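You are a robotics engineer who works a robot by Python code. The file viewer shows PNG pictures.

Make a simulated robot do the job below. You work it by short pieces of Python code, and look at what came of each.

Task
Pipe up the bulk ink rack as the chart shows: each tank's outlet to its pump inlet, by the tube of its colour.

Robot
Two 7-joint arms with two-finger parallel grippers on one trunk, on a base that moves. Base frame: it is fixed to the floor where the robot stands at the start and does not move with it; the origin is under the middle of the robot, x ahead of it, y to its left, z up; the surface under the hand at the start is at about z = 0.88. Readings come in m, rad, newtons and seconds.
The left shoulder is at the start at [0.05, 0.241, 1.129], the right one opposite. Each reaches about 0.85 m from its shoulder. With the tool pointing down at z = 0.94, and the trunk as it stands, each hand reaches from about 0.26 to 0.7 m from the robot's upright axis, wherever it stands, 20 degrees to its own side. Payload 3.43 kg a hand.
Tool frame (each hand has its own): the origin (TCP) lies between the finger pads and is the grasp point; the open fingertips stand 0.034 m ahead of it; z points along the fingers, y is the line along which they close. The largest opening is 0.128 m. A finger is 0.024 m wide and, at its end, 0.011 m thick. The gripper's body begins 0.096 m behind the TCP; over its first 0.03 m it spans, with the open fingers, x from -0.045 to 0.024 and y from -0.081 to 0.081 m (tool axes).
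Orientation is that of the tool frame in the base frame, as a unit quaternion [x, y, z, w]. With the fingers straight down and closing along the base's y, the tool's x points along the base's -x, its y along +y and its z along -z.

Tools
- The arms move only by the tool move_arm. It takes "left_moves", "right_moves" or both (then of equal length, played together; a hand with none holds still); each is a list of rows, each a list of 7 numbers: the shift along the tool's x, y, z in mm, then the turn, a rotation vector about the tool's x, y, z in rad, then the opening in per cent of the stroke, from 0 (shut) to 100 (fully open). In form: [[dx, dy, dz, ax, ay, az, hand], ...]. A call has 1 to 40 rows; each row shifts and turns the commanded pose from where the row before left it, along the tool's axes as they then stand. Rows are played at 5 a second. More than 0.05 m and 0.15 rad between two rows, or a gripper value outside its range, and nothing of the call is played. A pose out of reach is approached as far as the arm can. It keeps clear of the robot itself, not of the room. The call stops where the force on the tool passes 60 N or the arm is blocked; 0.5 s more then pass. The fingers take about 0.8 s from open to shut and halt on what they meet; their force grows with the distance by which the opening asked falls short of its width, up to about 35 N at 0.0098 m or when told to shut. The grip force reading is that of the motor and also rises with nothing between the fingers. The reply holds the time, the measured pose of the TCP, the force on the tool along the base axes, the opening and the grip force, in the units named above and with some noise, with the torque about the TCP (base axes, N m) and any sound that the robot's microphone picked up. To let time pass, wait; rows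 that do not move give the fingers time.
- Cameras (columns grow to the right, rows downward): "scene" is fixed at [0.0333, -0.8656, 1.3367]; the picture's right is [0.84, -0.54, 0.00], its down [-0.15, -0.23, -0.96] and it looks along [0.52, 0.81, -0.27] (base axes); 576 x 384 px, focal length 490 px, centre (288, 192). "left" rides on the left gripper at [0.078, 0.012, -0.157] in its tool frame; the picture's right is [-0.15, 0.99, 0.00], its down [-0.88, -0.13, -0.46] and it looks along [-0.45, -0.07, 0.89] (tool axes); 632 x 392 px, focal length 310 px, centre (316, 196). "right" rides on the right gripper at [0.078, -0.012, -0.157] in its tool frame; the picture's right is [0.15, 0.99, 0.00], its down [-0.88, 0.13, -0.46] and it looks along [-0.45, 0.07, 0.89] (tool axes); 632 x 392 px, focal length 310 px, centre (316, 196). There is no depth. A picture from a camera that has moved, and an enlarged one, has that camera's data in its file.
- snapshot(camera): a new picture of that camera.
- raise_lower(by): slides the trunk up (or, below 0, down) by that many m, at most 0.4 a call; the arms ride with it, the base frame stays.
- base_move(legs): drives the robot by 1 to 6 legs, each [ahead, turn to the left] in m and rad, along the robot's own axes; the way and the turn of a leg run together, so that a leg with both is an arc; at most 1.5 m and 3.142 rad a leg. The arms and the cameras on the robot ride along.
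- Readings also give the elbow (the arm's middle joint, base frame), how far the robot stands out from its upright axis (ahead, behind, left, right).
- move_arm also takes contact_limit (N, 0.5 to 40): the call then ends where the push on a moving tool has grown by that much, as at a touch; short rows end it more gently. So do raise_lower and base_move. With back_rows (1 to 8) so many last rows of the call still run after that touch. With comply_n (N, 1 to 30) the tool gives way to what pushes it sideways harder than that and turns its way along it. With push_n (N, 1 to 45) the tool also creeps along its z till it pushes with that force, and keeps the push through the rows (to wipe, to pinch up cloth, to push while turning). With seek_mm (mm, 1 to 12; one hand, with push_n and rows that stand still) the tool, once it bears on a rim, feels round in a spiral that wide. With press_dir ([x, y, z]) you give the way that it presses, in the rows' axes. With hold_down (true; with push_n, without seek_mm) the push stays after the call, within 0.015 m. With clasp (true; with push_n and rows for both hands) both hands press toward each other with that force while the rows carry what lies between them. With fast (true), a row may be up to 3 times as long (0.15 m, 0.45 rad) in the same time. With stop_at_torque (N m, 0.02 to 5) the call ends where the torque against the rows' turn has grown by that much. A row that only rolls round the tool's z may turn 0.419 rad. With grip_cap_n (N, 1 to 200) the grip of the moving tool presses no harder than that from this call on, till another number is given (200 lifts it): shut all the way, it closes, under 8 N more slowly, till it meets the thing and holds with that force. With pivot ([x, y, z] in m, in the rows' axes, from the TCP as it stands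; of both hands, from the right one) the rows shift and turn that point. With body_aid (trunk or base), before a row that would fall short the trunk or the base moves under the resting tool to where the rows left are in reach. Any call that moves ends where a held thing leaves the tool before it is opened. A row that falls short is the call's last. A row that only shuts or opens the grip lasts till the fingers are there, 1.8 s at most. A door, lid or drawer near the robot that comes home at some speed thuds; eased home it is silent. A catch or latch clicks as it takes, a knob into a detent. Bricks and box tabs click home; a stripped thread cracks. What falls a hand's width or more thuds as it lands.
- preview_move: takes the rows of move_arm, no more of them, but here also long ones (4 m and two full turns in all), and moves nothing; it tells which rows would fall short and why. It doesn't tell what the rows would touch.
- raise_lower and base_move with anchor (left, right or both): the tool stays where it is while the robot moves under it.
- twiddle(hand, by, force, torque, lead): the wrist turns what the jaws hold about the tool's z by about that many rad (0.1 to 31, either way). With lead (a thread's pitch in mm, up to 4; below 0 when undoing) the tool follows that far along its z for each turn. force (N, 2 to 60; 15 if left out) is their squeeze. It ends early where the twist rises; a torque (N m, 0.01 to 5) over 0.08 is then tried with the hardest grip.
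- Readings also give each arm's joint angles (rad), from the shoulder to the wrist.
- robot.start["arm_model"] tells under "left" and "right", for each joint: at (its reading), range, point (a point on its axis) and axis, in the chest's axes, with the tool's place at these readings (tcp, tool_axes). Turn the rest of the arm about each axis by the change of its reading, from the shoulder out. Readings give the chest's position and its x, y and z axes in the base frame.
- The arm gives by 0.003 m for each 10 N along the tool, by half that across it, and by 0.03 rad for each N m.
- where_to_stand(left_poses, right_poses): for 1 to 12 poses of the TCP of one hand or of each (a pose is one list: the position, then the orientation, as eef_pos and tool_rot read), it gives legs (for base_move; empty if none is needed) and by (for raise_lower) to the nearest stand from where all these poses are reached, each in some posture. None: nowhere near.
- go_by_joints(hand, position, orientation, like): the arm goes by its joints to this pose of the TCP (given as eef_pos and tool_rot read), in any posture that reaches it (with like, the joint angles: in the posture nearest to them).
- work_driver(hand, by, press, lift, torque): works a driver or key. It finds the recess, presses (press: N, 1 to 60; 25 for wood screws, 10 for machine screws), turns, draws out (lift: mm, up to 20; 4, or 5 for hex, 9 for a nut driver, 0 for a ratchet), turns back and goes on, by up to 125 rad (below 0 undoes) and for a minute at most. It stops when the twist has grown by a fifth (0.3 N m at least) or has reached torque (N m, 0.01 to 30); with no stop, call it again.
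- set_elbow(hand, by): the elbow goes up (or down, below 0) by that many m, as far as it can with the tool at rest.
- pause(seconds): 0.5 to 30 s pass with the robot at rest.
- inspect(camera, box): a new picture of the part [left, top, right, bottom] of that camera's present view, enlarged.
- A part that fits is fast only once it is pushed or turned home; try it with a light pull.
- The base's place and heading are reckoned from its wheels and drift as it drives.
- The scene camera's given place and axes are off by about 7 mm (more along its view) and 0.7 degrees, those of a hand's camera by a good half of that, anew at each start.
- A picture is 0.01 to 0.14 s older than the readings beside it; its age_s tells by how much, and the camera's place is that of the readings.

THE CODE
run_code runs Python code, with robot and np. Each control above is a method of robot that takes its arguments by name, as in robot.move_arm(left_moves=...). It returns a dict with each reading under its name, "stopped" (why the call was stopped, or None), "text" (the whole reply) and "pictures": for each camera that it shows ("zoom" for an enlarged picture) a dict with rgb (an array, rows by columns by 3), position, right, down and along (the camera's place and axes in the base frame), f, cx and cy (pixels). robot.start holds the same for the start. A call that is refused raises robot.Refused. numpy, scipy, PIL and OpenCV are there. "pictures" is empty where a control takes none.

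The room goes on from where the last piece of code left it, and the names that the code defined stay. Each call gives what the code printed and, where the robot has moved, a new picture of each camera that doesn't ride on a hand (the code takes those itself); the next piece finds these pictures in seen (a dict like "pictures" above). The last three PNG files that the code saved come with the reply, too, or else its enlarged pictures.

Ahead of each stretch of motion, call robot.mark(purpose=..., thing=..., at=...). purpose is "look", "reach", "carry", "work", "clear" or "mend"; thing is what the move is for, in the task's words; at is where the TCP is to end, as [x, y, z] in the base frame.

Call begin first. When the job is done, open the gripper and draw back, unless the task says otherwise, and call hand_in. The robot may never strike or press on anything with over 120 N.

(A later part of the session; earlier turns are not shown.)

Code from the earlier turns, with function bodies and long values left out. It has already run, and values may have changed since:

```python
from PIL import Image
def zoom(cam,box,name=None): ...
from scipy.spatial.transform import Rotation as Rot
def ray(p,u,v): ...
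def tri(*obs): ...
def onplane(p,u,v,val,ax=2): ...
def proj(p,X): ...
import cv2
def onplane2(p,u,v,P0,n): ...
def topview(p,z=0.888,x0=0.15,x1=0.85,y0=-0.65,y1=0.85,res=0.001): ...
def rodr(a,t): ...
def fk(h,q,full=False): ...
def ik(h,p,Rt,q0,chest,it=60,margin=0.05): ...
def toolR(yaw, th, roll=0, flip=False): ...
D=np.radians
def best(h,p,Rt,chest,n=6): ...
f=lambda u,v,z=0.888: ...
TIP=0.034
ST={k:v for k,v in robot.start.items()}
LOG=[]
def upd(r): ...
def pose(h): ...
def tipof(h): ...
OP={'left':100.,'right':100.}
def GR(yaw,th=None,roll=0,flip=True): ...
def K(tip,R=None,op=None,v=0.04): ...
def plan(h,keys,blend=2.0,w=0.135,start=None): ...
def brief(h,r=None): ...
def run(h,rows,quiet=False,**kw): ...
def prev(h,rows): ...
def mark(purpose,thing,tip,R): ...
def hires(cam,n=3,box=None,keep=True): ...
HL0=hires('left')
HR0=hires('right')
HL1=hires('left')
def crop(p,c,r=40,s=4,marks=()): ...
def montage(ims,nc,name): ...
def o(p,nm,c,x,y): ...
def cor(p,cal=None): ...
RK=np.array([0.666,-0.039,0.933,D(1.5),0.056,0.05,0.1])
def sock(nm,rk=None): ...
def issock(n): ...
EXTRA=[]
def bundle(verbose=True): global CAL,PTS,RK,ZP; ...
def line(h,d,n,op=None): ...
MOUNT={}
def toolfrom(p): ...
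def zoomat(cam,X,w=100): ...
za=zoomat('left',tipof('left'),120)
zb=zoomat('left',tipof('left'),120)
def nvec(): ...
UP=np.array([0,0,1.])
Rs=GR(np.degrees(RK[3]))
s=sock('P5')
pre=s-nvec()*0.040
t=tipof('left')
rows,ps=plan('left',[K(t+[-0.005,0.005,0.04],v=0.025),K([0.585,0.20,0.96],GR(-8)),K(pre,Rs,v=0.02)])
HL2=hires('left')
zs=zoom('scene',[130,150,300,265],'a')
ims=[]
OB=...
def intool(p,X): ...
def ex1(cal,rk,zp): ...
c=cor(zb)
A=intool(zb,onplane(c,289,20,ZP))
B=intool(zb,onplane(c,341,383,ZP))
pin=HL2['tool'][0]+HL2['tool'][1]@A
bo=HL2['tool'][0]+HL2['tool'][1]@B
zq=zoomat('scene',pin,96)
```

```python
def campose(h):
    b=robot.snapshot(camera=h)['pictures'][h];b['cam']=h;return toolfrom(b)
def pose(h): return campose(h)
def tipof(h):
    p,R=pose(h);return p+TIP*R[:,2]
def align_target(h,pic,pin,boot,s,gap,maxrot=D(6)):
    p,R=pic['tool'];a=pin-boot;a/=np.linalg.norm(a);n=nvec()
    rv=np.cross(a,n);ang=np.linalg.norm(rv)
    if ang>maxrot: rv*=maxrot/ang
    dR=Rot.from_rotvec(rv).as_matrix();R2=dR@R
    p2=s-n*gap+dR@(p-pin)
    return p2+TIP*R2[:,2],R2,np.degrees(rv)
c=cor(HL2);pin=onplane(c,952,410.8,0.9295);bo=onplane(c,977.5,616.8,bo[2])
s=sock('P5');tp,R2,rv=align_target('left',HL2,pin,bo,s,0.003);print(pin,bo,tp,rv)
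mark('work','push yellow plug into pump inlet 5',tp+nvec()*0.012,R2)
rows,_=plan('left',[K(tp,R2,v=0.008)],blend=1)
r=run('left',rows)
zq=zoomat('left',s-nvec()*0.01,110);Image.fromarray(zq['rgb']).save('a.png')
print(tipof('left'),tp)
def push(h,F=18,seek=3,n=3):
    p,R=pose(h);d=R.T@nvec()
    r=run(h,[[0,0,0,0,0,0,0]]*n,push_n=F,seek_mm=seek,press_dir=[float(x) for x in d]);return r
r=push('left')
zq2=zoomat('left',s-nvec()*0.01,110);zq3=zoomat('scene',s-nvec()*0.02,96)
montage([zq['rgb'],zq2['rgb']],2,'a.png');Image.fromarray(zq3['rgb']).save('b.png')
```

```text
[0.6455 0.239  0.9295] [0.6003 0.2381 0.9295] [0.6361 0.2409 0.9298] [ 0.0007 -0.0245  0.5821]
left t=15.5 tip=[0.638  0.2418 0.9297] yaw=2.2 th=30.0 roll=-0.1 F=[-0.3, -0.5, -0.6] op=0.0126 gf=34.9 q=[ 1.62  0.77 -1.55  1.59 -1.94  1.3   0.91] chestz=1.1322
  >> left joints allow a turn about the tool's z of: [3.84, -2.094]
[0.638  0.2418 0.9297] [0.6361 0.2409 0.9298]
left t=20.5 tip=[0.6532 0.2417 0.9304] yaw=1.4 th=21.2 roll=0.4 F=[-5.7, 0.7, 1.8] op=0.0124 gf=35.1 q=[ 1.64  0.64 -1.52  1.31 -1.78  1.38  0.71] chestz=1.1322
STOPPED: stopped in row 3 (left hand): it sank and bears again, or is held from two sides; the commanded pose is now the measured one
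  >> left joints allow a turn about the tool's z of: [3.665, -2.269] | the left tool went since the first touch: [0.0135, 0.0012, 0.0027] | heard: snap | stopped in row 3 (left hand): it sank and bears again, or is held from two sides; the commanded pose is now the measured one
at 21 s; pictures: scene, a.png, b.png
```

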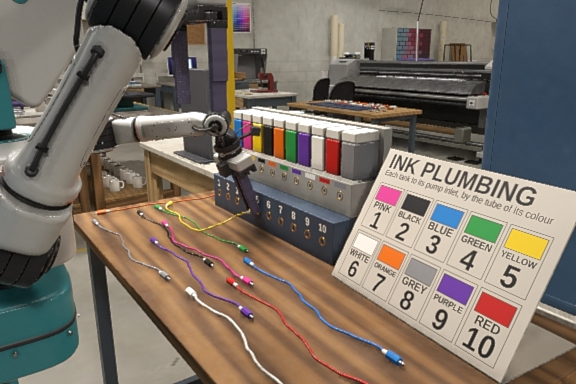

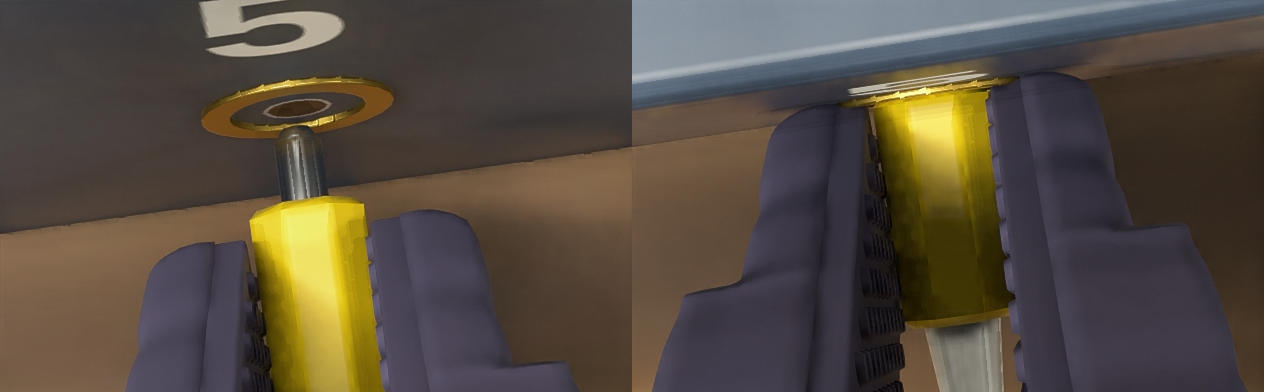

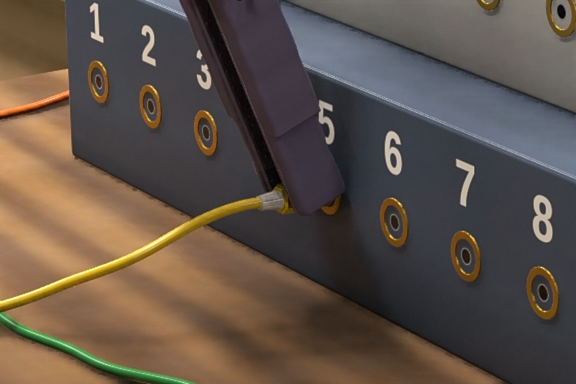

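```python
print(tipof('left'))
mark('work','light pull on yellow plug in inlet 5',tipof('left')-nvec()*0.002,pose('left')[1])
r=run('left',line('left',-nvec()*0.0018,2)+[[0,0,0,0,0,0,0]]*2)
print(r['text'].split('\n')[3:5])
zq2=zoomat('left',s-nvec()*0.01,110);Image.fromarray(zq2['rgb']).save('a.png')
```

```text
[0.6533 0.2417 0.9303]
left t=21.7 tip=[0.6525 0.2416 0.9285] yaw=1.4 th=21.7 roll=0.5 F=[2.3, -1.3, 1.9] op=0.0124 gf=35.3 q=[ 1.64  0.65 -1.52  1.32 -1.78  1.38  0.72] chestz=1.1322
  >> left joints allow a turn about the tool's z of: [3.665, -2.269]
['left_ft_force: [2.3, -1.3, 1.9]', 'left_mean force: [0.7, -0.31, 1.21]']
at 22 s; pictures: scene, a.png
```

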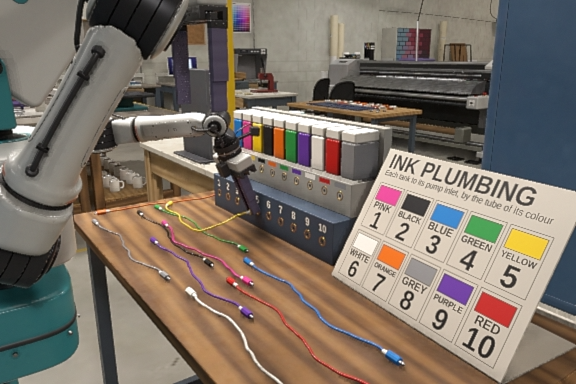

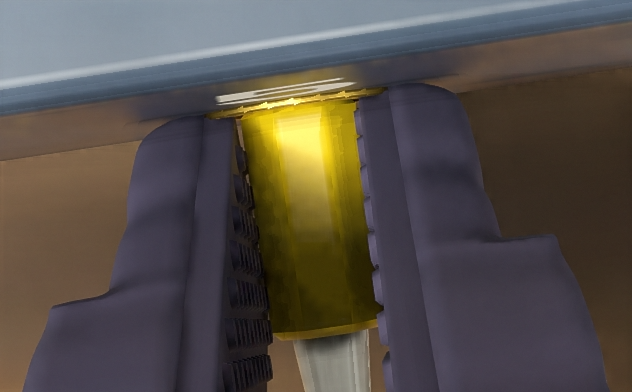

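```python
def topv(p,z=0.887,x0=0.25,x1=0.72,y0=-0.2,y1=0.66,res=0.001):
    return topview(cor(p),z,x0,x1,y0,y1,res)
HS=hires('scene',3,box=[60,170,400,384],keep=False)
b=robot.snapshot(camera='left')['pictures']['left'];b['cam']='left'
Image.fromarray(np.vstack([topv(HS,x0=0.35,x1=0.70),topv(b,x0=0.45,x1=0.70)])).save('a.png')
z=zoom('left',[0,190,105,255],'b');z['cam']='left'
```

```text
at 22 s; pictures: a.png, b.png
```

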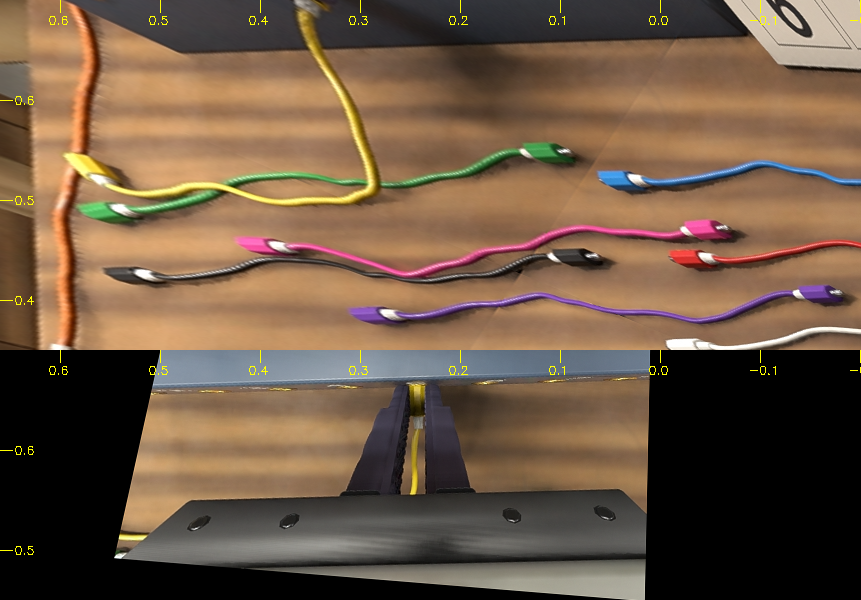

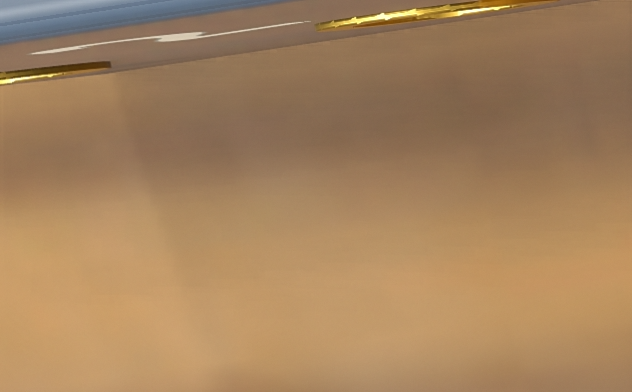

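```python
z=zoomat('scene',[0.52,0.55,0.887],96);Image.fromarray(z['rgb']).resize((1152,768),Image.CUBIC if hasattr(Image,'CUBIC') else Image.BICUBIC).save('a.png')
HR=hires('right',3,box=[400,130,632,300],keep=False)
Image.fromarray(HR['rgb'][350:850,1200:]).save('b.png')
```

```text
at 22 s; pictures: a.png, b.png
```

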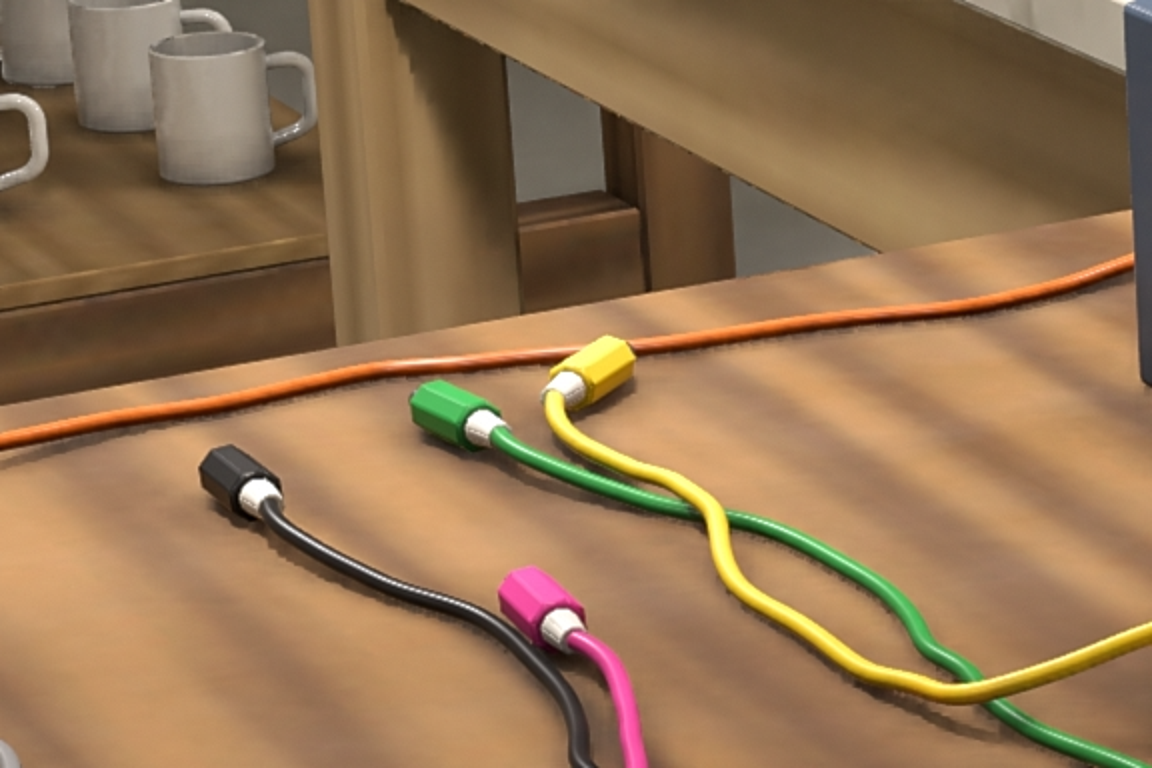

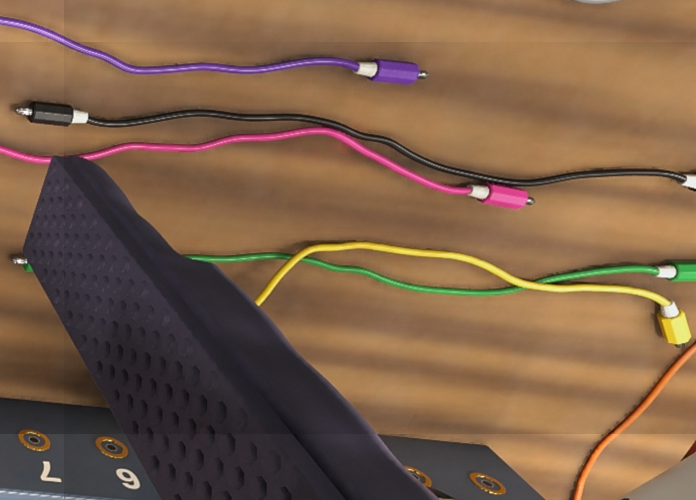

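```python
cs,cr=cor(z),cor(HR)
F1=tri((cs,615/2,352/2),(cr,1878,690));B1=tri((cs,553/2,395/2),(cr,1869,654));print(F1,B1)
a=F1[0]-B1[0];yaw=np.degrees(np.arctan2(a[1],a[0]));cen=F1[0]-0.013*a/np.linalg.norm(a);print(cen,yaw)
OPN=22
def release(h,thing):
    p,R=pose(h);t=p+TIP*R[:,2]
    away=t-nvec()*0.035+UP*0.05
    mark('clear',thing,away,R)
    run(h,[[0,0,0,0,0,0,OPN]],quiet=True)
    return K(away,None,v=0.025)
k0=release('left','yellow plug in pump inlet 5')
Rg=GR(yaw);hov=np.r_[cen[:2],0.94]
rows,_=plan('left',[k0,K(hov*0.6+k0['tip']*0.4+UP*0.02,GR(yaw*0.7)),K(hov,Rg,v=0.035)])
prev('left',rows)
def runsplit(h,rows,n,*m):
    pass
mark('reach','yellow tube, free plug',np.r_[cen[:2],0.887],Rg)
r=run('left',rows)
zh=zoomat('left',np.r_[cen[:2],0.887],160);Image.fromarray(zh['rgb']).resize((1264,784),Image.BICUBIC).save('a.png')
zq3=zoomat('scene',s-nvec()*0.02,96);Image.fromarray(zq3['rgb']).save('b.png');print(hov,tipof('left'))
```

```text
(array([0.5419, 0.5805, 0.887 ]), [np.float64(0.00014808603900982347), np.float64(0.00014808603900975137)]) (array([0.5163, 0.5584, 0.8852]), [np.float64(0.00021466197866861078), np.float64(0.00021466197866859993)])
[0.5321 0.572  0.8863] 40.87408941540719
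14 rows; every row is in reach
left t=25.7 tip=[0.5306 0.5712 0.9389] yaw=40.9 th=29.8 roll=0.4 F=[-0.3, -1.9, 0.2] op=0.0284 gf=0.1 q=[ 1.63  1.35 -1.51  1.6  -1.98  1.39  0.98] chestz=1.1328
  >> left joints allow a turn about the tool's z of: [4.014, -1.92]
[0.5321 0.572  0.94  ] [0.5306 0.5712 0.9389]
at 26 s; pictures: scene, a.png, b.png
```

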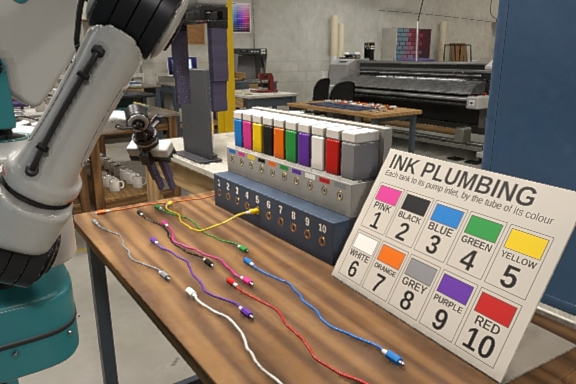

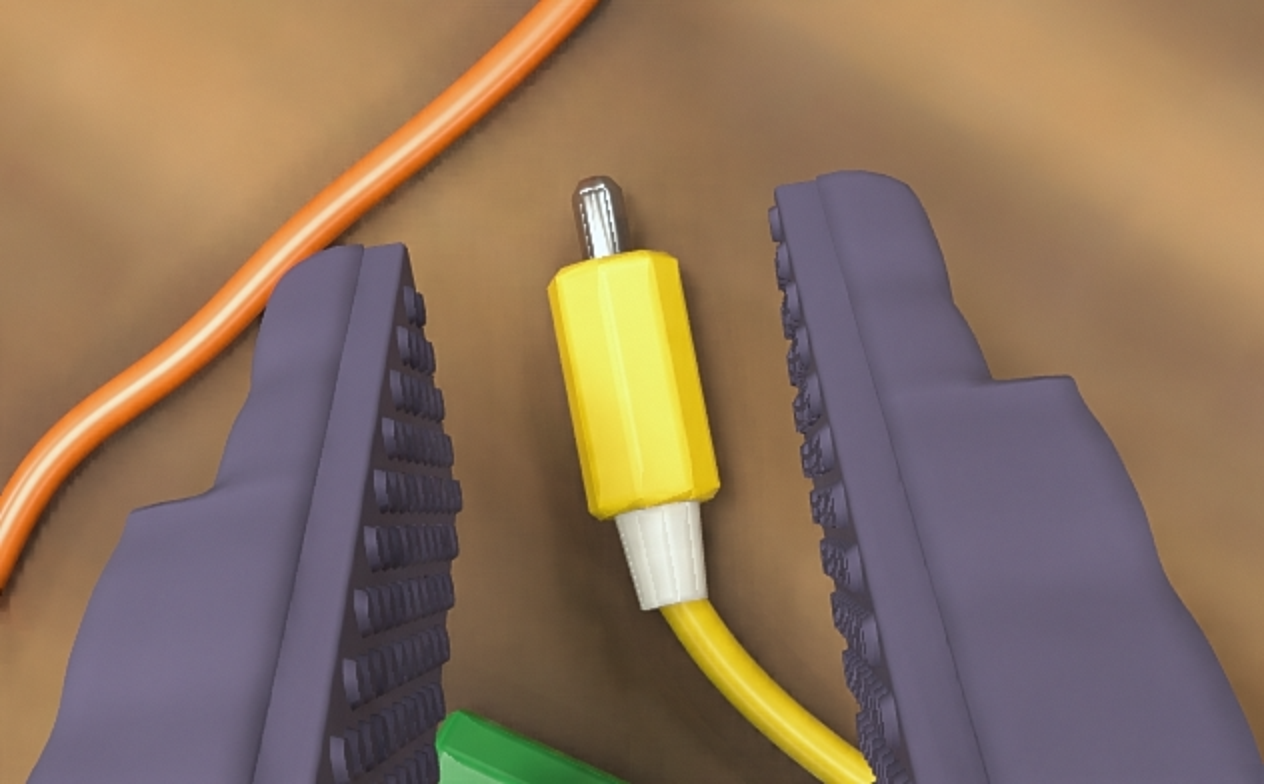

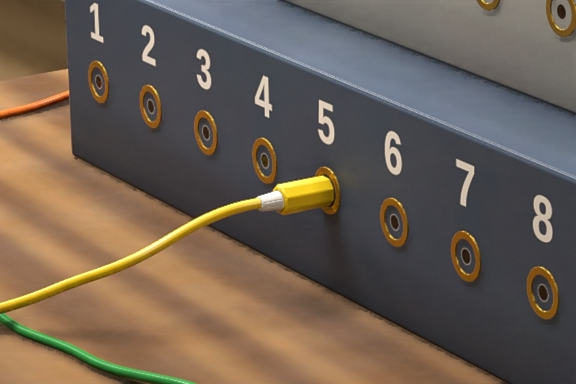

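```python
import re,ast
def rd(txt,k): return np.array(ast.literal_eval(re.search(k+r': (\[.*?\])',txt).group(1)))
def replay(hh):
    p=np.array(robot.start[hh+'_eef_pos']);R=Rot.from_quat(robot.start[hh+'_tool_rot']).as_matrix()
    for h,rows,kw,txt in LOG:
        if h!=hh: continue
        for w in rows: p=p+R@np.array(w[:3])/1000;R=R@Rot.from_rotvec(w[3:6]).as_matrix()
        pm=rd(txt,h+'_eef_pos');Rm=Rot.from_quat(rd(txt,h+'_tool_rot')).as_matrix()
        print(len(rows),list(kw),'err tcp',(pm-p)*1000,'tip',(pm-p+TIP*(Rm-R)[:,2])*1000,'rot',np.degrees(Rot.from_matrix(Rm@R.T).as_rotvec()))
        if 'touch' in txt or 'commanded pose is now' in txt: p,R=pm,Rm
replay('left')
```

```text
15 [] err tcp [-1.1     0.4     0.4551] tip [-1.2394  0.4411  0.4318] rot [ 0.0797  0.2349 -0.0629]
5 [] err tcp [-0.4621  0.0741 -1.7972] tip [-0.593   0.0339 -1.7762] rot [-0.0723  0.0566 -0.342 ]
12 ['contact_limit', 'back_rows'] err tcp [0.328  0.0615 3.0028] tip [0.1972 0.0213 3.0238] rot [-0.0723  0.0566 -0.342 ]
1 [] err tcp [-0.7  1.6  0. ] tip [-0.5791  1.6439 -0.0233] rot [0.077  0.049  0.4907]
18 [] err tcp [-2.2323 -0.8566  1.0985] tip [-2.1815 -0.5869  1.1321] rot [ 0.1872 -0.108   0.5833]
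3 [] err tcp [-0.5749 -0.277   0.3928] tip [-0.5913 -0.0609  0.3879] rot [0.1604 0.0223 0.4505]
3 ['push_n', 'seek_mm', 'press_dir'] err tcp [17.2251  0.223   3.6928] tip [12.4478 -0.1818  1.4043] rot [-0.609   8.9363 -0.3096]
4 [] err tcp [ 1.599   0.0587 -0.4043] tip [ 1.8605  0.0086 -0.3024] rot [-0.1273 -0.4732  0.0938]
1 [] err tcp [ 2.299   0.6587 -1.7043] tip [ 2.3608  0.714  -1.6802] rot [ 0.1352 -0.1111 -0.0915]
14 [] err tcp [ 0.5549  1.218  -1.5555] tip [ 0.7175  0.9539 -1.5827] rot [-0.4672 -0.2768 -0.1049]
at 26 s; pictures: none, as the robot has not moved
```

```python
CMD={h:campose(h) for h in('left','right')}
_plan=plan
def plan(h,keys,blend=2.0,w=0.135,start=None): return _plan(h,keys,blend,w,CMD[h] if start is None else start)
def run(h,rows,quiet=False,**kw):
    for i in range(0,len(rows),40):
        r=upd(robot.move_arm(**{h+'_moves':rows[i:i+40]},**kw));LOG.append((h,rows[i:i+40],kw,r['text']))
        if r['stopped']: break
    OP[h]=rows[-1][6]
    p,R=CMD[h]
    for w in rows: p=p+R@np.array(w[:3])/1000;R=R@Rot.from_rotvec(w[3:6]).as_matrix()
    pm,Rm=campose(h);g=0.3
    if r['stopped'] or 'a touch' in r['text'] or np.linalg.norm(pm-p)>0.008: g=1
    elif np.linalg.norm(ST[h+'_ft_force'])>3: g=0
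    CMD[h]=(p+g*(pm-p),Rot.from_rotvec(g*Rot.from_matrix(Rm@R.T).as_rotvec()).as_matrix()@R)
    if not quiet or r['stopped']: brief(h,r)
    return r
def brief(h,r=None):
    p,R=pose(h);t=p+TIP*R[:,2];a=np.cross(R[:,1],[0,0,1]);a=a*np.sign(a@R[:,2]+1e-9)
    print(f"{h} t={ST['clock']:.1f} tip={t} yaw={np.degrees(np.arctan2(a[1],a[0])):.1f} th={np.degrees(np.arctan2(R[:,2]@a,-R[2,2])):.1f} roll={np.degrees(np.arcsin(R[2,1])):.1f} F={ST[h+'_ft_force']} op={ST[h+'_opening']} gf={ST[h+'_finger_force']} q={np.round(ST[h+'_joint angles'],1)} cz={ST['chest position'][2]}")
    if r is not None:
        known=('clock','left_','right_','trunk travel','robot x','stands out','chest ','left joints allow','right joints allow')
        ex=[l for l in r['text'].split('\n') if not l.startswith(known)]
        if ex: print('  >>',' | '.join(ex))
ZT=0.8868;HELD={}
def plugpose(pic,tp,bp,sc=2,z=None):
    c=cor(pic);z=ZP if z is None else z
    A=onplane(c,tp[0]/sc,tp[1]/sc,z);B=onplane(c,bp[0]/sc,bp[1]/sc,z);a=(A-B)/np.linalg.norm(A-B)
    cen=(A+B)/2+a*0.0005;yaw=np.degrees(np.arctan2(a[1],a[0]));print('plug',cen,round(yaw,1),'len',round(np.linalg.norm(A-B),4));return cen,yaw
def grasp(h,cen,yaw,th=None,flip=True,dz=0,back=0.001,op=None,side=0,roll=0):
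    R=GR(yaw,th,roll,flip);a=np.array([np.cos(D(yaw)),np.sin(D(yaw)),0]);t=np.r_[cen[:2],ZT+dz]-a*back+np.cross(UP,a)*side
    if th is not None: t[2]+=0.012*(np.sin(D(th))-0.5)
    rows,_=plan(h,[K(t+UP*0.022,R,None,v=0.02),K(t+UP*0.0025,R,v=0.012)],blend=1.5)
    if op is not None:
        for w in rows:w[6]=op
    run(h,rows,quiet=True)
    now=tipof(h);F=np.array(ST[h+'_ft_force'])
    if np.linalg.norm(F)>4: brief(h);raise Exception('touched something on the way down')
    e=t-now;d=np.r_[0.6*e[:2],-0.0025+0.7*(e[2]+0.0025)]
    r=run(h,line(h,d,1)+[[0,0,0,0,0,0,0]])
    z=zoomat(h,tipof(h),120);p,Rm=z['tool'];tp=p+TIP*Rm[:,2]
    HELD[h]=dict(pin=Rm.T@(np.r_[(cen+a*0.022)[:2],cen[2]]-p)*[1,0,1],boot=Rm.T@(np.r_[(cen-a*0.023)[:2],cen[2]]-p)*[1,0,1],th=th,flip=flip)
    print('tip err',(tp-t)*1000,'held',HELD[h]['pin'])
    return z
def pretip(h,sn,gap=0.012):
    H=HELD[h];R=GR(np.degrees(RK[3]),H['th'],0,H['flip']);p=sock(sn)-nvec()*gap-R@H['pin'];return p+TIP*R[:,2],R
def look_pre(h,sn,name='a.png',extra=None):
    z=zoomat(h,sock(sn)-nvec()*0.026,140);p,R=z['tool'];c=cor(z)
    ms=[proj(c,p+R@HELD[h]['pin']),proj(c,p+R@HELD[h]['boot']),proj(c,sock(sn))]
    im=cv2.resize(z['rgb'],None,fx=2,fy=2,interpolation=cv2.INTER_CUBIC)
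    for m in ms: cv2.drawMarker(im,(int(round(m[0]*2)),int(round(m[1]*2))),(0,255,255),cv2.MARKER_CROSS,9,1)
    x0=int(np.clip(ms[0][0]*2-250,0,1264-500))
    Image.fromarray(im[:,x0:x0+500]).save(name);z['x0']=x0
    print('pred pin,boot,sock',[np.round(m*2-[x0,0]).tolist() for m in ms]);return z
cen,yaw=plugpose(zh,(596,177),(674,603))
zg=grasp('left',cen,yaw)
Image.fromarray(zg['rgb']).save('b.png')
if ST['left_opening']>0.011 and ST['left_opening']<0.0155:
    tp,Rs=pretip('left','T3');t=tipof('left')
    rows,_=plan('left',[K(t+[0,-0.01,0.05],v=0.025),K(tp-nvec()*0.05+[0,0.03,0],GR(8)),K(tp,Rs,v=0.02)])
    mark('carry','yellow tube to the yellow tank outlet',tp+nvec()*0.021,Rs)
    r=run('left',rows);zp_=look_pre('left','T3')
```

```text
plug [0.533  0.5728 0.8866] 43.6 len 0.0449
left t=27.9 tip=[0.5346 0.5732 0.8865] yaw=43.6 th=30.0 roll=-0.4 F=[0.7, 0.0, -0.6] op=0.0126 gf=34.7 q=[ 1.5  1.3 -1.6  1.6 -2.   1.3  1.1] cz=1.1328
tip err [ 2.3679  1.0775 -0.273 ] held [ 0.0178 -0.      0.0442]
left t=30.9 tip=[0.6774 0.3528 1.0294] yaw=1.8 th=30.2 roll=0.0 F=[-0.4, -1.8, 0.4] op=0.0126 gf=35.1 q=[ 1.8  0.8 -1.4  1.2 -1.8  1.4  0.5] cz=1.1299
pred pin,boot,sock [[251.0, 205.0], [333.0, 824.0], [222.0, 51.0]]
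at 31 s; pictures: scene, b.png, a.png
```

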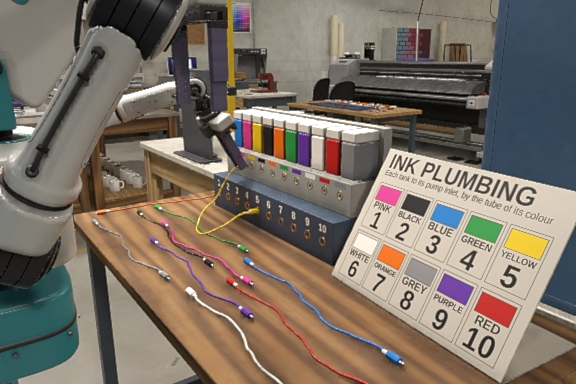

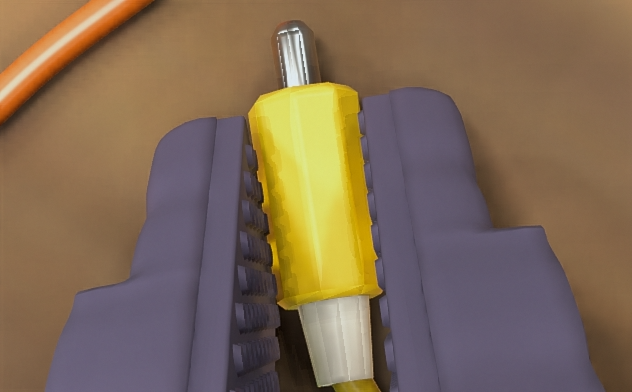

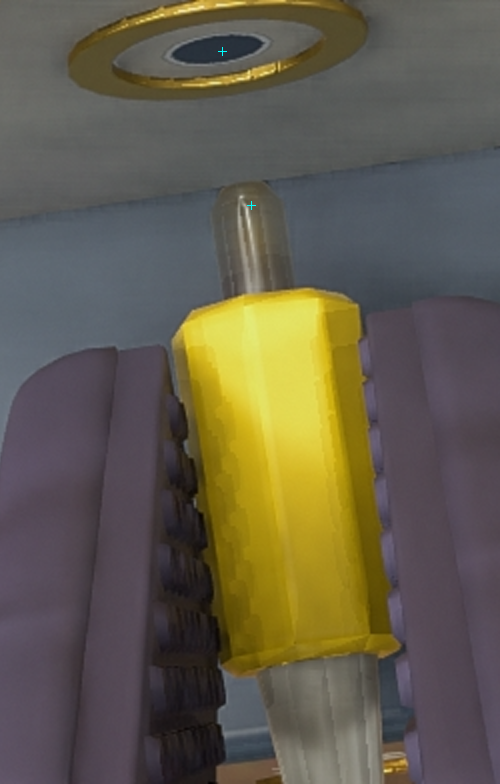

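```python
def scene_pre(h,sn,name='b.png',pin=None,boot=None):
    p,R=pose(h)
    if pin is None: pin=p+R@HELD[h]['pin'];boot=p+R@HELD[h]['boot']
    zq=zoomat('scene',pin,96);c=cor(zq);cc=np.round(proj(c,pin-nvec()*0.012));r=75;sc=3
    im=crop(zq,cc,r,sc,[proj(c,pin),proj(c,boot),proj(c,sock(sn))])
    if name: Image.fromarray(im).save(name)
    zq['off']=cc-r;zq['sc']=sc
    print('scene pred',[np.round((proj(c,X)-zq['off'])*sc).tolist() for X in(pin,boot,sock(sn))]);return zq,im
c=cor(zp_);p,R=zp_['tool'];pin0=p+R@HELD['left']['pin'];bo0=p+R@HELD['left']['boot']
pin=onplane(c,(zp_['x0']+244)/2,186/2,pin0[2]);print(pin0,pin,sock('T3'))
zq,_=scene_pre('left','T3',pin=pin,boot=pin+bo0-pin0)
```

```text
[0.698  0.3535 1.0296] [0.6994 0.3539 1.0296] [0.7095 0.3545 1.0291]
scene pred [[289.0, 217.0], [44.0, 254.0], [342.0, 211.0]]
at 31 s; pictures: b.png
```

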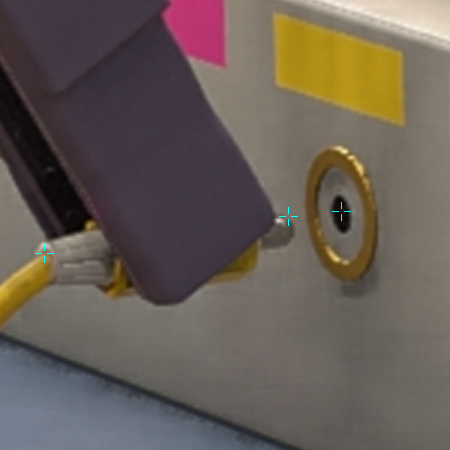

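```python
def pin_from(h,sn,zh,hp,hs=None,zq=None,sp=None,ss=None):
    c=cor(zh);s=sock(sn);u=np.array([zh['x0']+hp[0],hp[1]])/2
    if hs is not None: u=u-(np.array([zh['x0']+hs[0],hs[1]])/2-proj(c,s))
    p,R=zh['tool']
    if zq is None: X=onplane(c,*u,(p+R@HELD[h]['pin'])[2])
    else:
        cq=cor(zq);w=np.array(sp)/zq['sc']+zq['off']
        if ss is not None: w=w-(np.array(ss)/zq['sc']+zq['off']-proj(cq,s))
        X,_=tri((c,*u),(cq,*w));X=onplane(c,*u,X[2])
    n=nvec();d=X-s;print('pin rel sock: along %.1f left %.1f up %.1f'%(d@n*1000,d@np.cross(UP,n)*1000,d[2]*1000))
    HELD[h]['pin']=R.T@(X-p);return X
def pinrel(h,sn):
    p,R=pose(h);d=p+R@HELD[h]['pin']-sock(sn);n=nvec();return np.array([d@n,d@np.cross(UP,n),d[2]])
def rel2w(v): n=nvec();return n*v[0]+np.cross(UP,n)*v[1]+UP*v[2]
def feed(h,sn,thing):
    e=pinrel(h,sn);mark('work','push '+thing,tipof(h)+rel2w([0.009-e[0],0,0]),pose(h)[1])
    run(h,line(h,rel2w([-0.003-e[0],-e[1],-e[2]]),2),quiet=True)
    e=pinrel(h,sn);print('at mouth',e*1000)
    rows=line(h,rel2w([0.0008,-0.8*e[1],-0.8*e[2]]),1)+line(h,rel2w([0.0032-e[0]-0.0008,0,0]),4)
    r=run(h,rows,contact_limit=4);e=pinrel(h,sn);print('fed',e*1000);return r,e
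def home(h,sn,over=0.0035,lim=18):
    e=pinrel(h,sn);L=0.009-e[0]+over;n=int(np.ceil(L/0.0016))
    r=run(h,line(h,nvec()*L,n)+[[0,0,0,0,0,0,0]],contact_limit=lim);e=pinrel(h,sn);print('home',e*1000);return r,e
pin=pin_from('left','T3',zp_,(244,186),(218,49),zq,(293,229),(342,214))
r,e=feed('left','T3','yellow plug into the yellow tank outlet')
if e[0]>0.0018: r,e=home('left','T3')
z2_=zoomat('left',sock('T3')-nvec()*0.01,110);Image.fromarray(z2_['rgb']).save('a.png');zq,_=scene_pre('left','T3')
```

```text
pin rel sock: along -10.0 left -0.5 up -1.1
at mouth [-1.9266  0.6278 -1.0216]
left t=32.8 tip=[0.6893 0.3529 1.0313] yaw=1.8 th=30.1 roll=-0.0 F=[-1.2, 1.0, -1.1] op=0.0126 gf=35.4 q=[ 1.8  0.8 -1.4  1.2 -1.8  1.4  0.4] cz=1.1299
fed [ 1.9009 -0.823   0.6872]
left t=34.6 tip=[0.6946 0.3542 1.0322] yaw=1.9 th=29.2 roll=-0.1 F=[-13.2, -0.2, -0.7] op=0.0125 gf=34.9 q=[ 1.8  0.7 -1.4  1.1 -1.8  1.4  0.4] cz=1.1309
home [7.1918 0.297  1.223 ]
scene pred [[289.0, 216.0], [39.0, 239.0], [252.0, 229.0]]
at 35 s; pictures: scene, a.png, b.png
```

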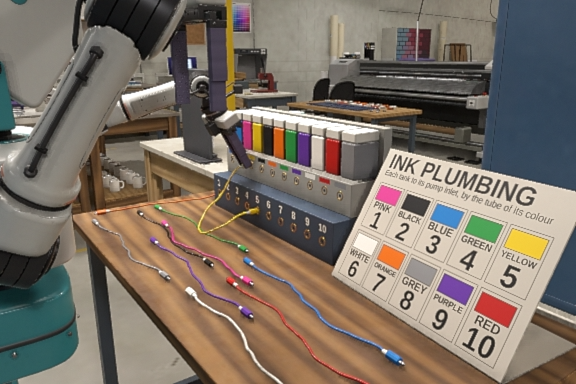

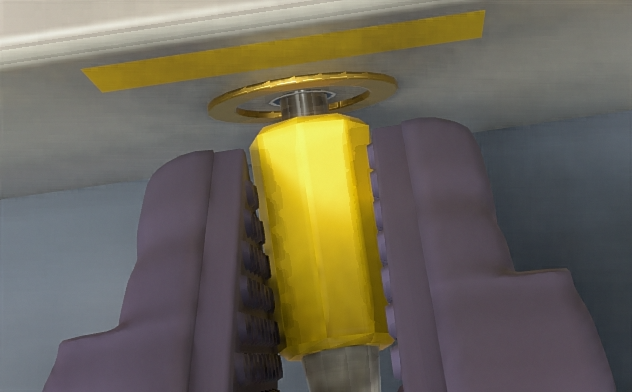

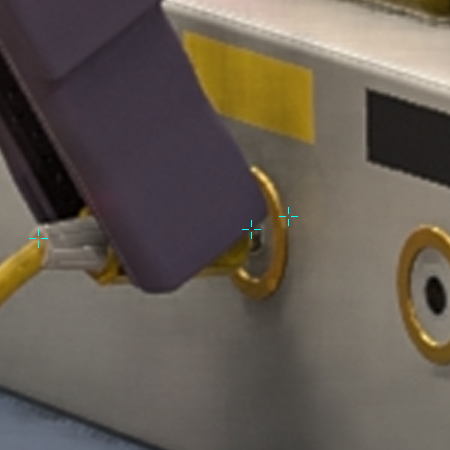

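```python
r=run('left',line('left',nvec()*0.004,4)+[[0,0,0,0,0,0,0]],contact_limit=14);print(pinrel('left','T3')*1000)
z2_=zoomat('left',sock('T3')-nvec()*0.01,110);Image.fromarray(z2_['rgb']).save('a.png');zq,_=scene_pre('left','T3')
```

```text
left t=35.8 tip=[0.698  0.3532 1.0304] yaw=1.8 th=29.2 roll=-0.1 F=[-13.7, -0.6, -1.1] op=0.0125 gf=35.2 q=[ 1.8  0.7 -1.4  1.1 -1.8  1.4  0.4] cz=1.1309
  >> heard: snap
[10.5596 -0.8062 -0.5248]
scene pred [[289.0, 216.0], [40.0, 239.0], [231.0, 220.0]]
at 36 s; pictures: scene, a.png, b.png
```

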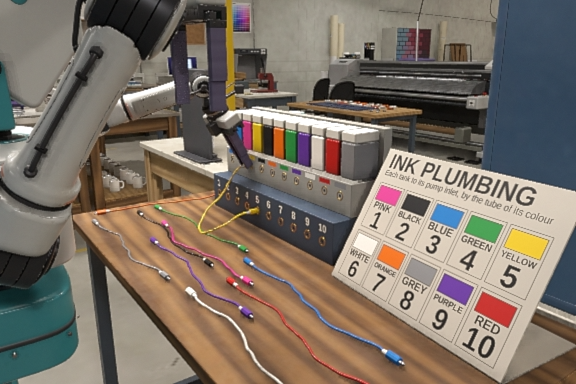

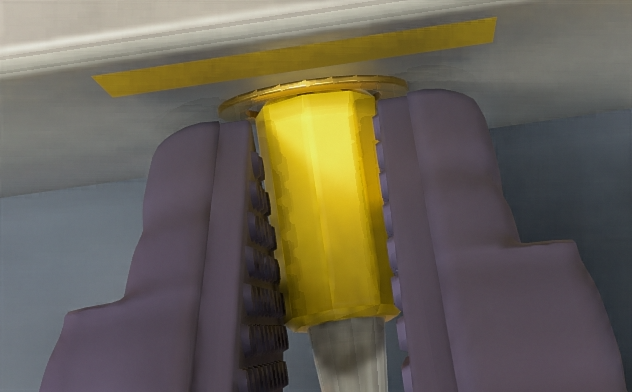

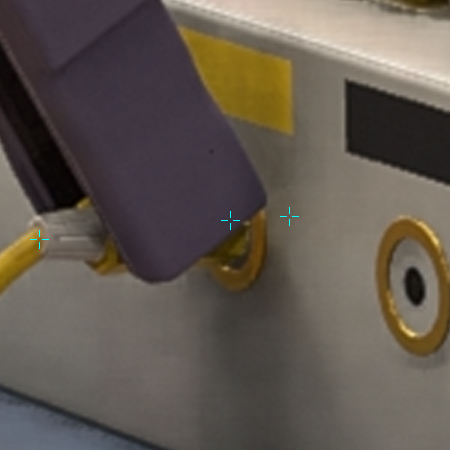

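```python
def survey(name='a.png',y0=-0.25,y1=0.66,right=True):
    global HS,HR
    HS=hires('scene',3,box=[60,130,450,384],keep=False);ims=[topv(HS,x0=0.25,x1=0.68,y0=y0,y1=y1)]
    if right:
        HR=hires('right',2,keep=False);ims.append(topv(HR,x0=0.25,x1=0.68,y0=y0,y1=y1))
    Image.fromarray(np.vstack(ims)).save(name)
survey()
```

```text
at 36 s; pictures: a.png
```

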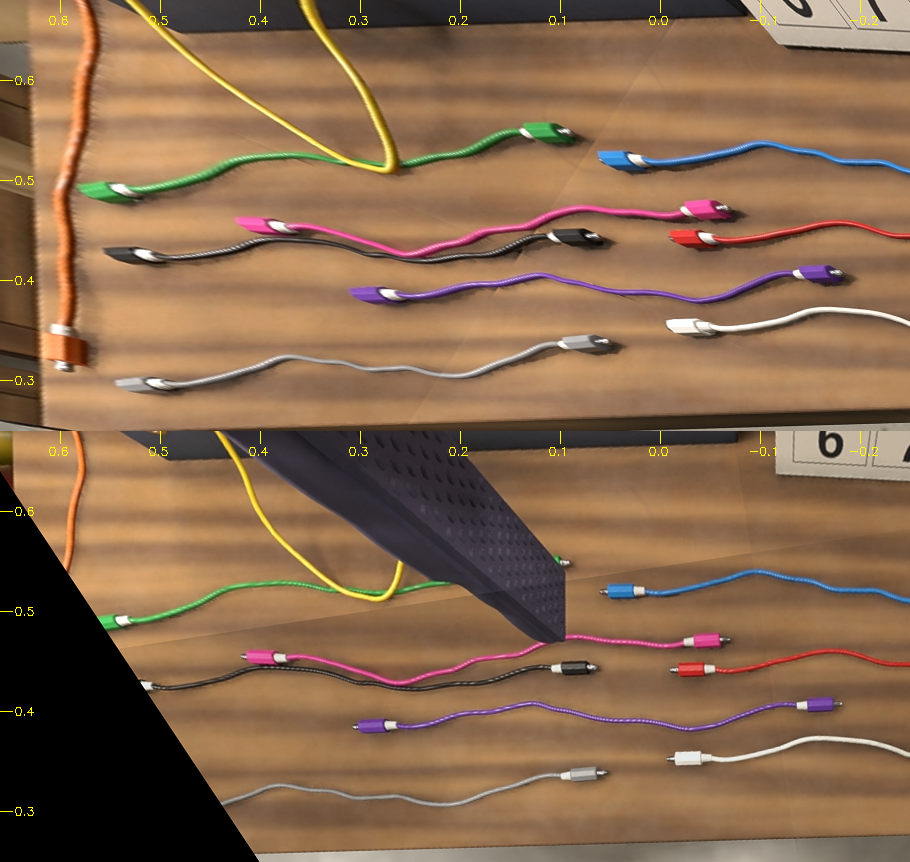

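```python
def release(h,thing,back=0.035,up=0.05,side=0):
    p,R=pose(h);t=p+TIP*R[:,2];F=-np.array(ST[h+'_ft_force'])@nvec()
    away=t+rel2w([-back,side,up])
    mark('clear',thing,away,R)
    rows=(line(h,-nvec()*(F/3500),2) if F>2 else [])+[[0,0,0,0,0,0,OPN]]
    run(h,rows,quiet=True)
    return K(away,None,v=0.025)
def hover(h,keys,xy,yaw,thing,th=None,flip=True,z=0.94,w=160,name='a.png',check=True):
    Rg=GR(yaw,th,0,flip);hov=np.r_[xy,z]
    rows,_=plan(h,keys+[K(hov,Rg,v=0.03)])
    if check:
        t=robot.preview_move(**{h+'_moves':rows[:40]})['text']
        if 'every row is in reach' not in t: print(t);raise Exception('reach')
    mark('reach',thing,np.r_[xy,0.887],Rg)
    run(h,rows)
    zh=zoomat(h,np.r_[xy,0.887],w);Image.fromarray(cv2.resize(zh['rgb'],None,fx=2,fy=2,interpolation=cv2.INTER_CUBIC)[:,232:1032]).save(name);return zh
def plugpose(pic,tp,bp,z=None):
    c=cor(pic);z=ZP if z is None else z
    A=onplane(c,(tp[0]+232)/2,tp[1]/2,z);B=onplane(c,(bp[0]+232)/2,bp[1]/2,z);a=(A-B)/np.linalg.norm(A-B)
    cen=(A+B)/2+a*0.0005;yaw=np.degrees(np.arctan2(a[1],a[0]));print('plug',cen,round(yaw,1),'len',round(np.linalg.norm(A-B),4));return cen,yaw
k0=release('left','yellow plug in the yellow tank outlet',back=0.04,up=0.045)
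zh=hover('left',[k0,K([0.565,0.16,1.03],GR(-72))],[0.549,0.114],-91,'green tube, right plug')
zq3=zoomat('scene',[0.6,0.3,0.97],150);Image.fromarray(zq3['rgb']).save('b.png')
```

```text
left t=40.9 tip=[0.549  0.1136 0.9396] yaw=-90.9 th=30.0 roll=0.0 F=[0.6, 0.0, -0.2] op=0.0288 gf=0.2 q=[ 1.5  0.7 -1.3  1.3 -1.3  1.4 -0.9] cz=1.1282
at 41 s; pictures: scene, a.png, b.png
```

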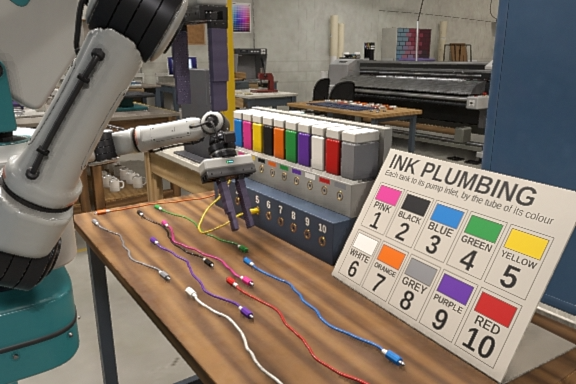

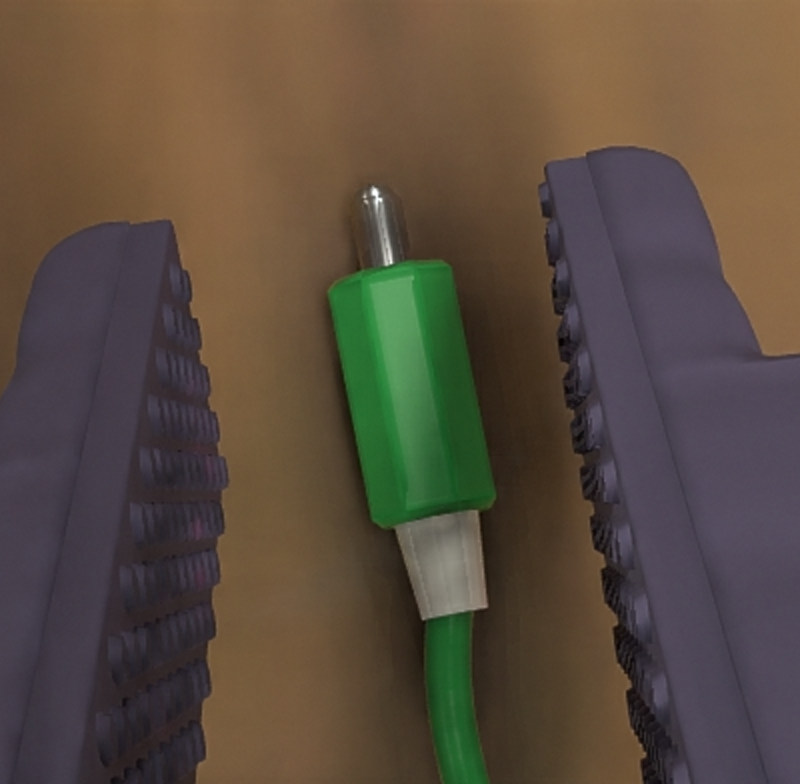

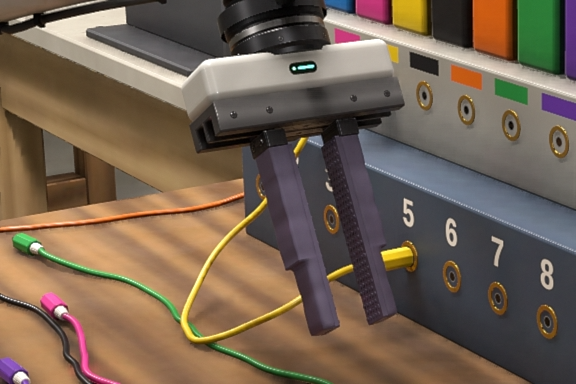

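```python
def grasp(h,cen,yaw,th=None,flip=True,dz=0,back=0.002,op=None,side=0,roll=0):
    R=GR(yaw,th,roll,flip);a=np.array([np.cos(D(yaw)),np.sin(D(yaw)),0]);t=np.r_[cen[:2],ZT+dz]-a*back+np.cross(UP,a)*side
    if th is not None: t[2]+=0.012*(np.sin(D(th))-0.5)
    rows,_=plan(h,[K(t+UP*0.022,R,None,v=0.02),K(t+UP*0.002,R,v=0.012)],blend=1.5)
    if op is not None:
        for w in rows:w[6]=op
    run(h,rows,quiet=True)
    now=tipof(h);F=np.array(ST[h+'_ft_force'])
    if np.linalg.norm(F)>4: brief(h);raise Exception('touched something on the way down')
    e=t-now;d=np.r_[0.3*e[:2],-0.002+0.5*(e[2]+0.002)]
    r=run(h,line(h,d,1)+[[0,0,0,0,0,0,0]])
    z=zoomat(h,tipof(h),120);p,Rm=z['tool'];tp=p+TIP*Rm[:,2]
    HELD[h]=dict(pin=Rm.T@(np.r_[(cen+a*0.022)[:2],cen[2]]-p)*[1,0,1],boot=Rm.T@(np.r_[(cen-a*0.023)[:2],cen[2]]-p)*[1,0,1],th=th,flip=flip)
    print('e1',-e*1000,'tip err',(tp-t)*1000,'held',HELD[h]['pin'])
    if not 0.011<ST[h+'_opening']<0.0155:
        Image.fromarray(z['rgb']).save('a.png');raise Exception('odd grip')
    return z
def carry(h,sn,keys,thing):
    tp,Rs=pretip(h,sn,0.010)
    rows,_=plan(h,keys(tipof(h),tp)+[K(tp,Rs,v=0.02)])
    t=robot.preview_move(**{h+'_moves':rows[:40]})['text']
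    if 'every row is in reach' not in t: print(t);raise Exception('reach')
    mark('carry',thing,tp+nvec()*0.019,Rs);run(h,rows);return both(h,sn)
def both(h,sn):
    global ZH,ZQ
    ZH=look_pre(h,sn,'a.png');ZQ,im=scene_pre(h,sn,None)
    a=np.array(Image.open('a.png'));pad=np.zeros((784-450,450,3),np.uint8)
    w=zoomat('scene',sock(sn)+[-0.08,0,-0.02],190)['rgb'];pad[:300]=cv2.resize(w,(450,300),interpolation=cv2.INTER_AREA)
    Image.fromarray(np.hstack([a,np.vstack([im,pad])])).save('a.png')
cen,yaw=plugpose(zh,(374,186),(455,613))
zg=grasp('left',cen,yaw)
carry('left','T6',lambda t,tp:[K(t+[0,0.005,0.045],v=0.025),K(tp-nvec()*0.045+[0,-0.015,0],GR(-8))],'green tube to the green tank outlet')
```

```text
plug [0.5482 0.1141 0.8866] -87.8 len 0.0452
left t=43.0 tip=[0.548  0.1157 0.8868] yaw=-87.9 th=29.9 roll=-0.0 F=[0.3, -0.4, 0.0] op=0.0123 gf=35.4 q=[ 1.4  0.7 -1.4  1.4 -1.3  1.3 -0.9] cz=1.131
e1 [ 1.1165 -0.0391  2.1063] tip err [-0.1298 -0.3798  0.0038] held [ 0.0204 -0.      0.0459]
left t=46.9 tip=[0.6804 0.1867 1.03  ] yaw=1.9 th=30.2 roll=-0.1 F=[0.4, 0.3, -0.8] op=0.0123 gf=35.3 q=[ 1.8  0.5 -1.5  1.3 -1.8  1.4  0.8] cz=1.1276
pred pin,boot,sock [[250.0, 191.0], [333.0, 808.0], [243.0, 49.0]]
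scene pred [[294.0, 214.0], [35.0, 259.0], [356.0, 210.0]]
at 47 s; pictures: scene, a.png
```

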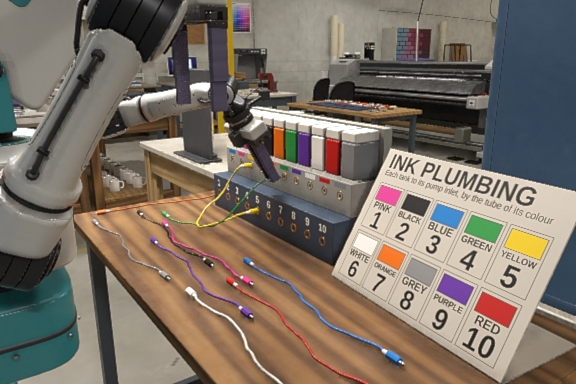

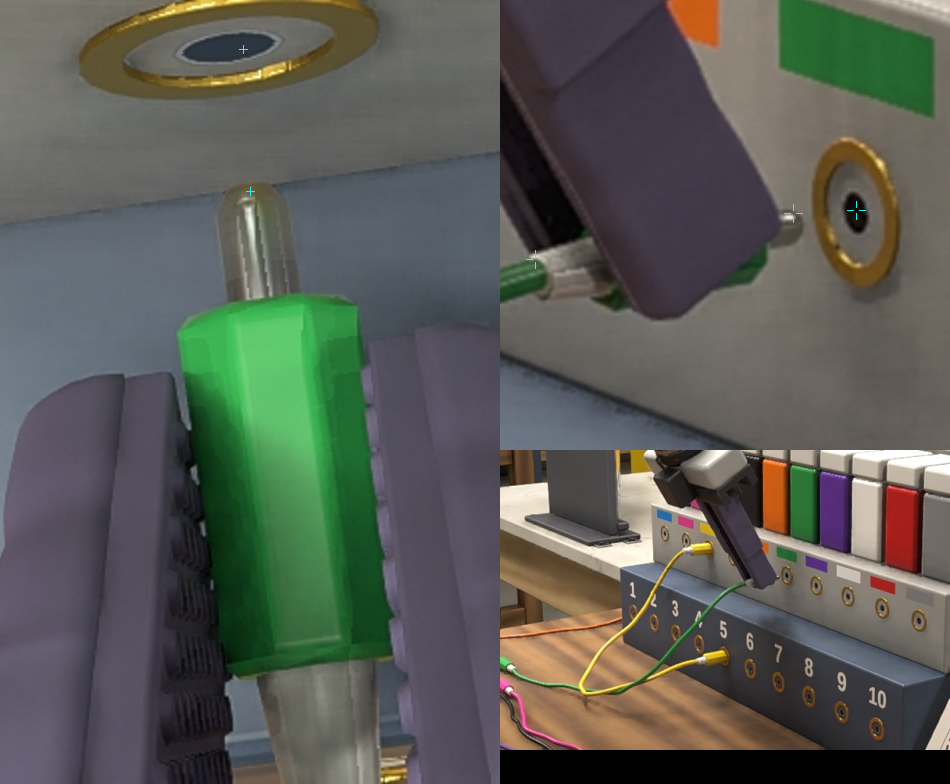

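```python
def feed(h,sn,thing):
    e=pinrel(h,sn);mark('work','push '+thing,tipof(h)+rel2w([0.009-e[0],0,0]),pose(h)[1])
    run(h,line(h,rel2w([-0.003-e[0],-0.9*e[1],-0.9*e[2]]),2)+[[0,0,0,0,0,0,0]],quiet=True)
    e=pinrel(h,sn);print('at mouth',e*1000)
    rows=line(h,rel2w([0.0008,-0.5*e[1],-0.5*e[2]]),1)+line(h,rel2w([0.0038-e[0]-0.0008,0,0]),4)
    r=run(h,rows,contact_limit=5,quiet=True);e=pinrel(h,sn);print('fed',e*1000,ST[h+'_ft_force'],'touch' if (r['stopped'] or 'a touch' in r['text']) else '');return r,e
def home(h,sn,over=0.007,lim=26):
    e=pinrel(h,sn);L=0.009-e[0]+over;n=int(np.ceil(L/0.0018))
    r=run(h,line(h,nvec()*L,n)+[[0,0,0,0,0,0,0]],contact_limit=lim);e=pinrel(h,sn);print('home',e*1000);return r,e
def seated_pic(h,sn,name='a.png'):
    z=zoomat(h,sock(sn)-nvec()*0.012,110)['rgb'][:,116:516];q=zoomat('scene',sock(sn)-nvec()*0.02,96)['rgb'][:,88:488]
    Image.fromarray(np.hstack([z[:384],q])).save(name)
def insert(h,sn,thing,hp,hs,sp=None,ss=None):
    pin_from(h,sn,ZH,hp,hs,ZQ if sp is not None else None,sp,ss)
    r,e=feed(h,sn,thing);ok=False
    if e[0]>0.0012 and -np.array(ST[h+'_ft_force'])@nvec()<4.5:
        r,e=home(h,sn);ok='snap' in r['text']
    seated_pic(h,sn);print('SNAP' if ok else 'NO SNAP');return ok
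ok=insert('left','T6','green plug into the green tank outlet',(249,187),(229,48),(301,224),(356,213))
survey('b.png',y0=0.0)
```

```text
pin rel sock: along -10.3 left -0.1 up -0.2
at mouth [-3.1793 -0.4403 -1.2953]
fed [ 2.9875 -0.7423 -0.0507] [-3.5, 1.5, -2.0] 
left t=51.3 tip=[0.703  0.1872 1.0296] yaw=1.8 th=29.3 roll=-0.1 F=[-13.3, 1.4, -0.2] op=0.0123 gf=35.1 q=[ 1.8  0.4 -1.5  1.1 -1.8  1.4  0.7] cz=1.1276
  >> heard: snap
home [12.3539 -0.2606 -0.9307]
SNAP
at 51 s; pictures: scene, a.png, b.png
```

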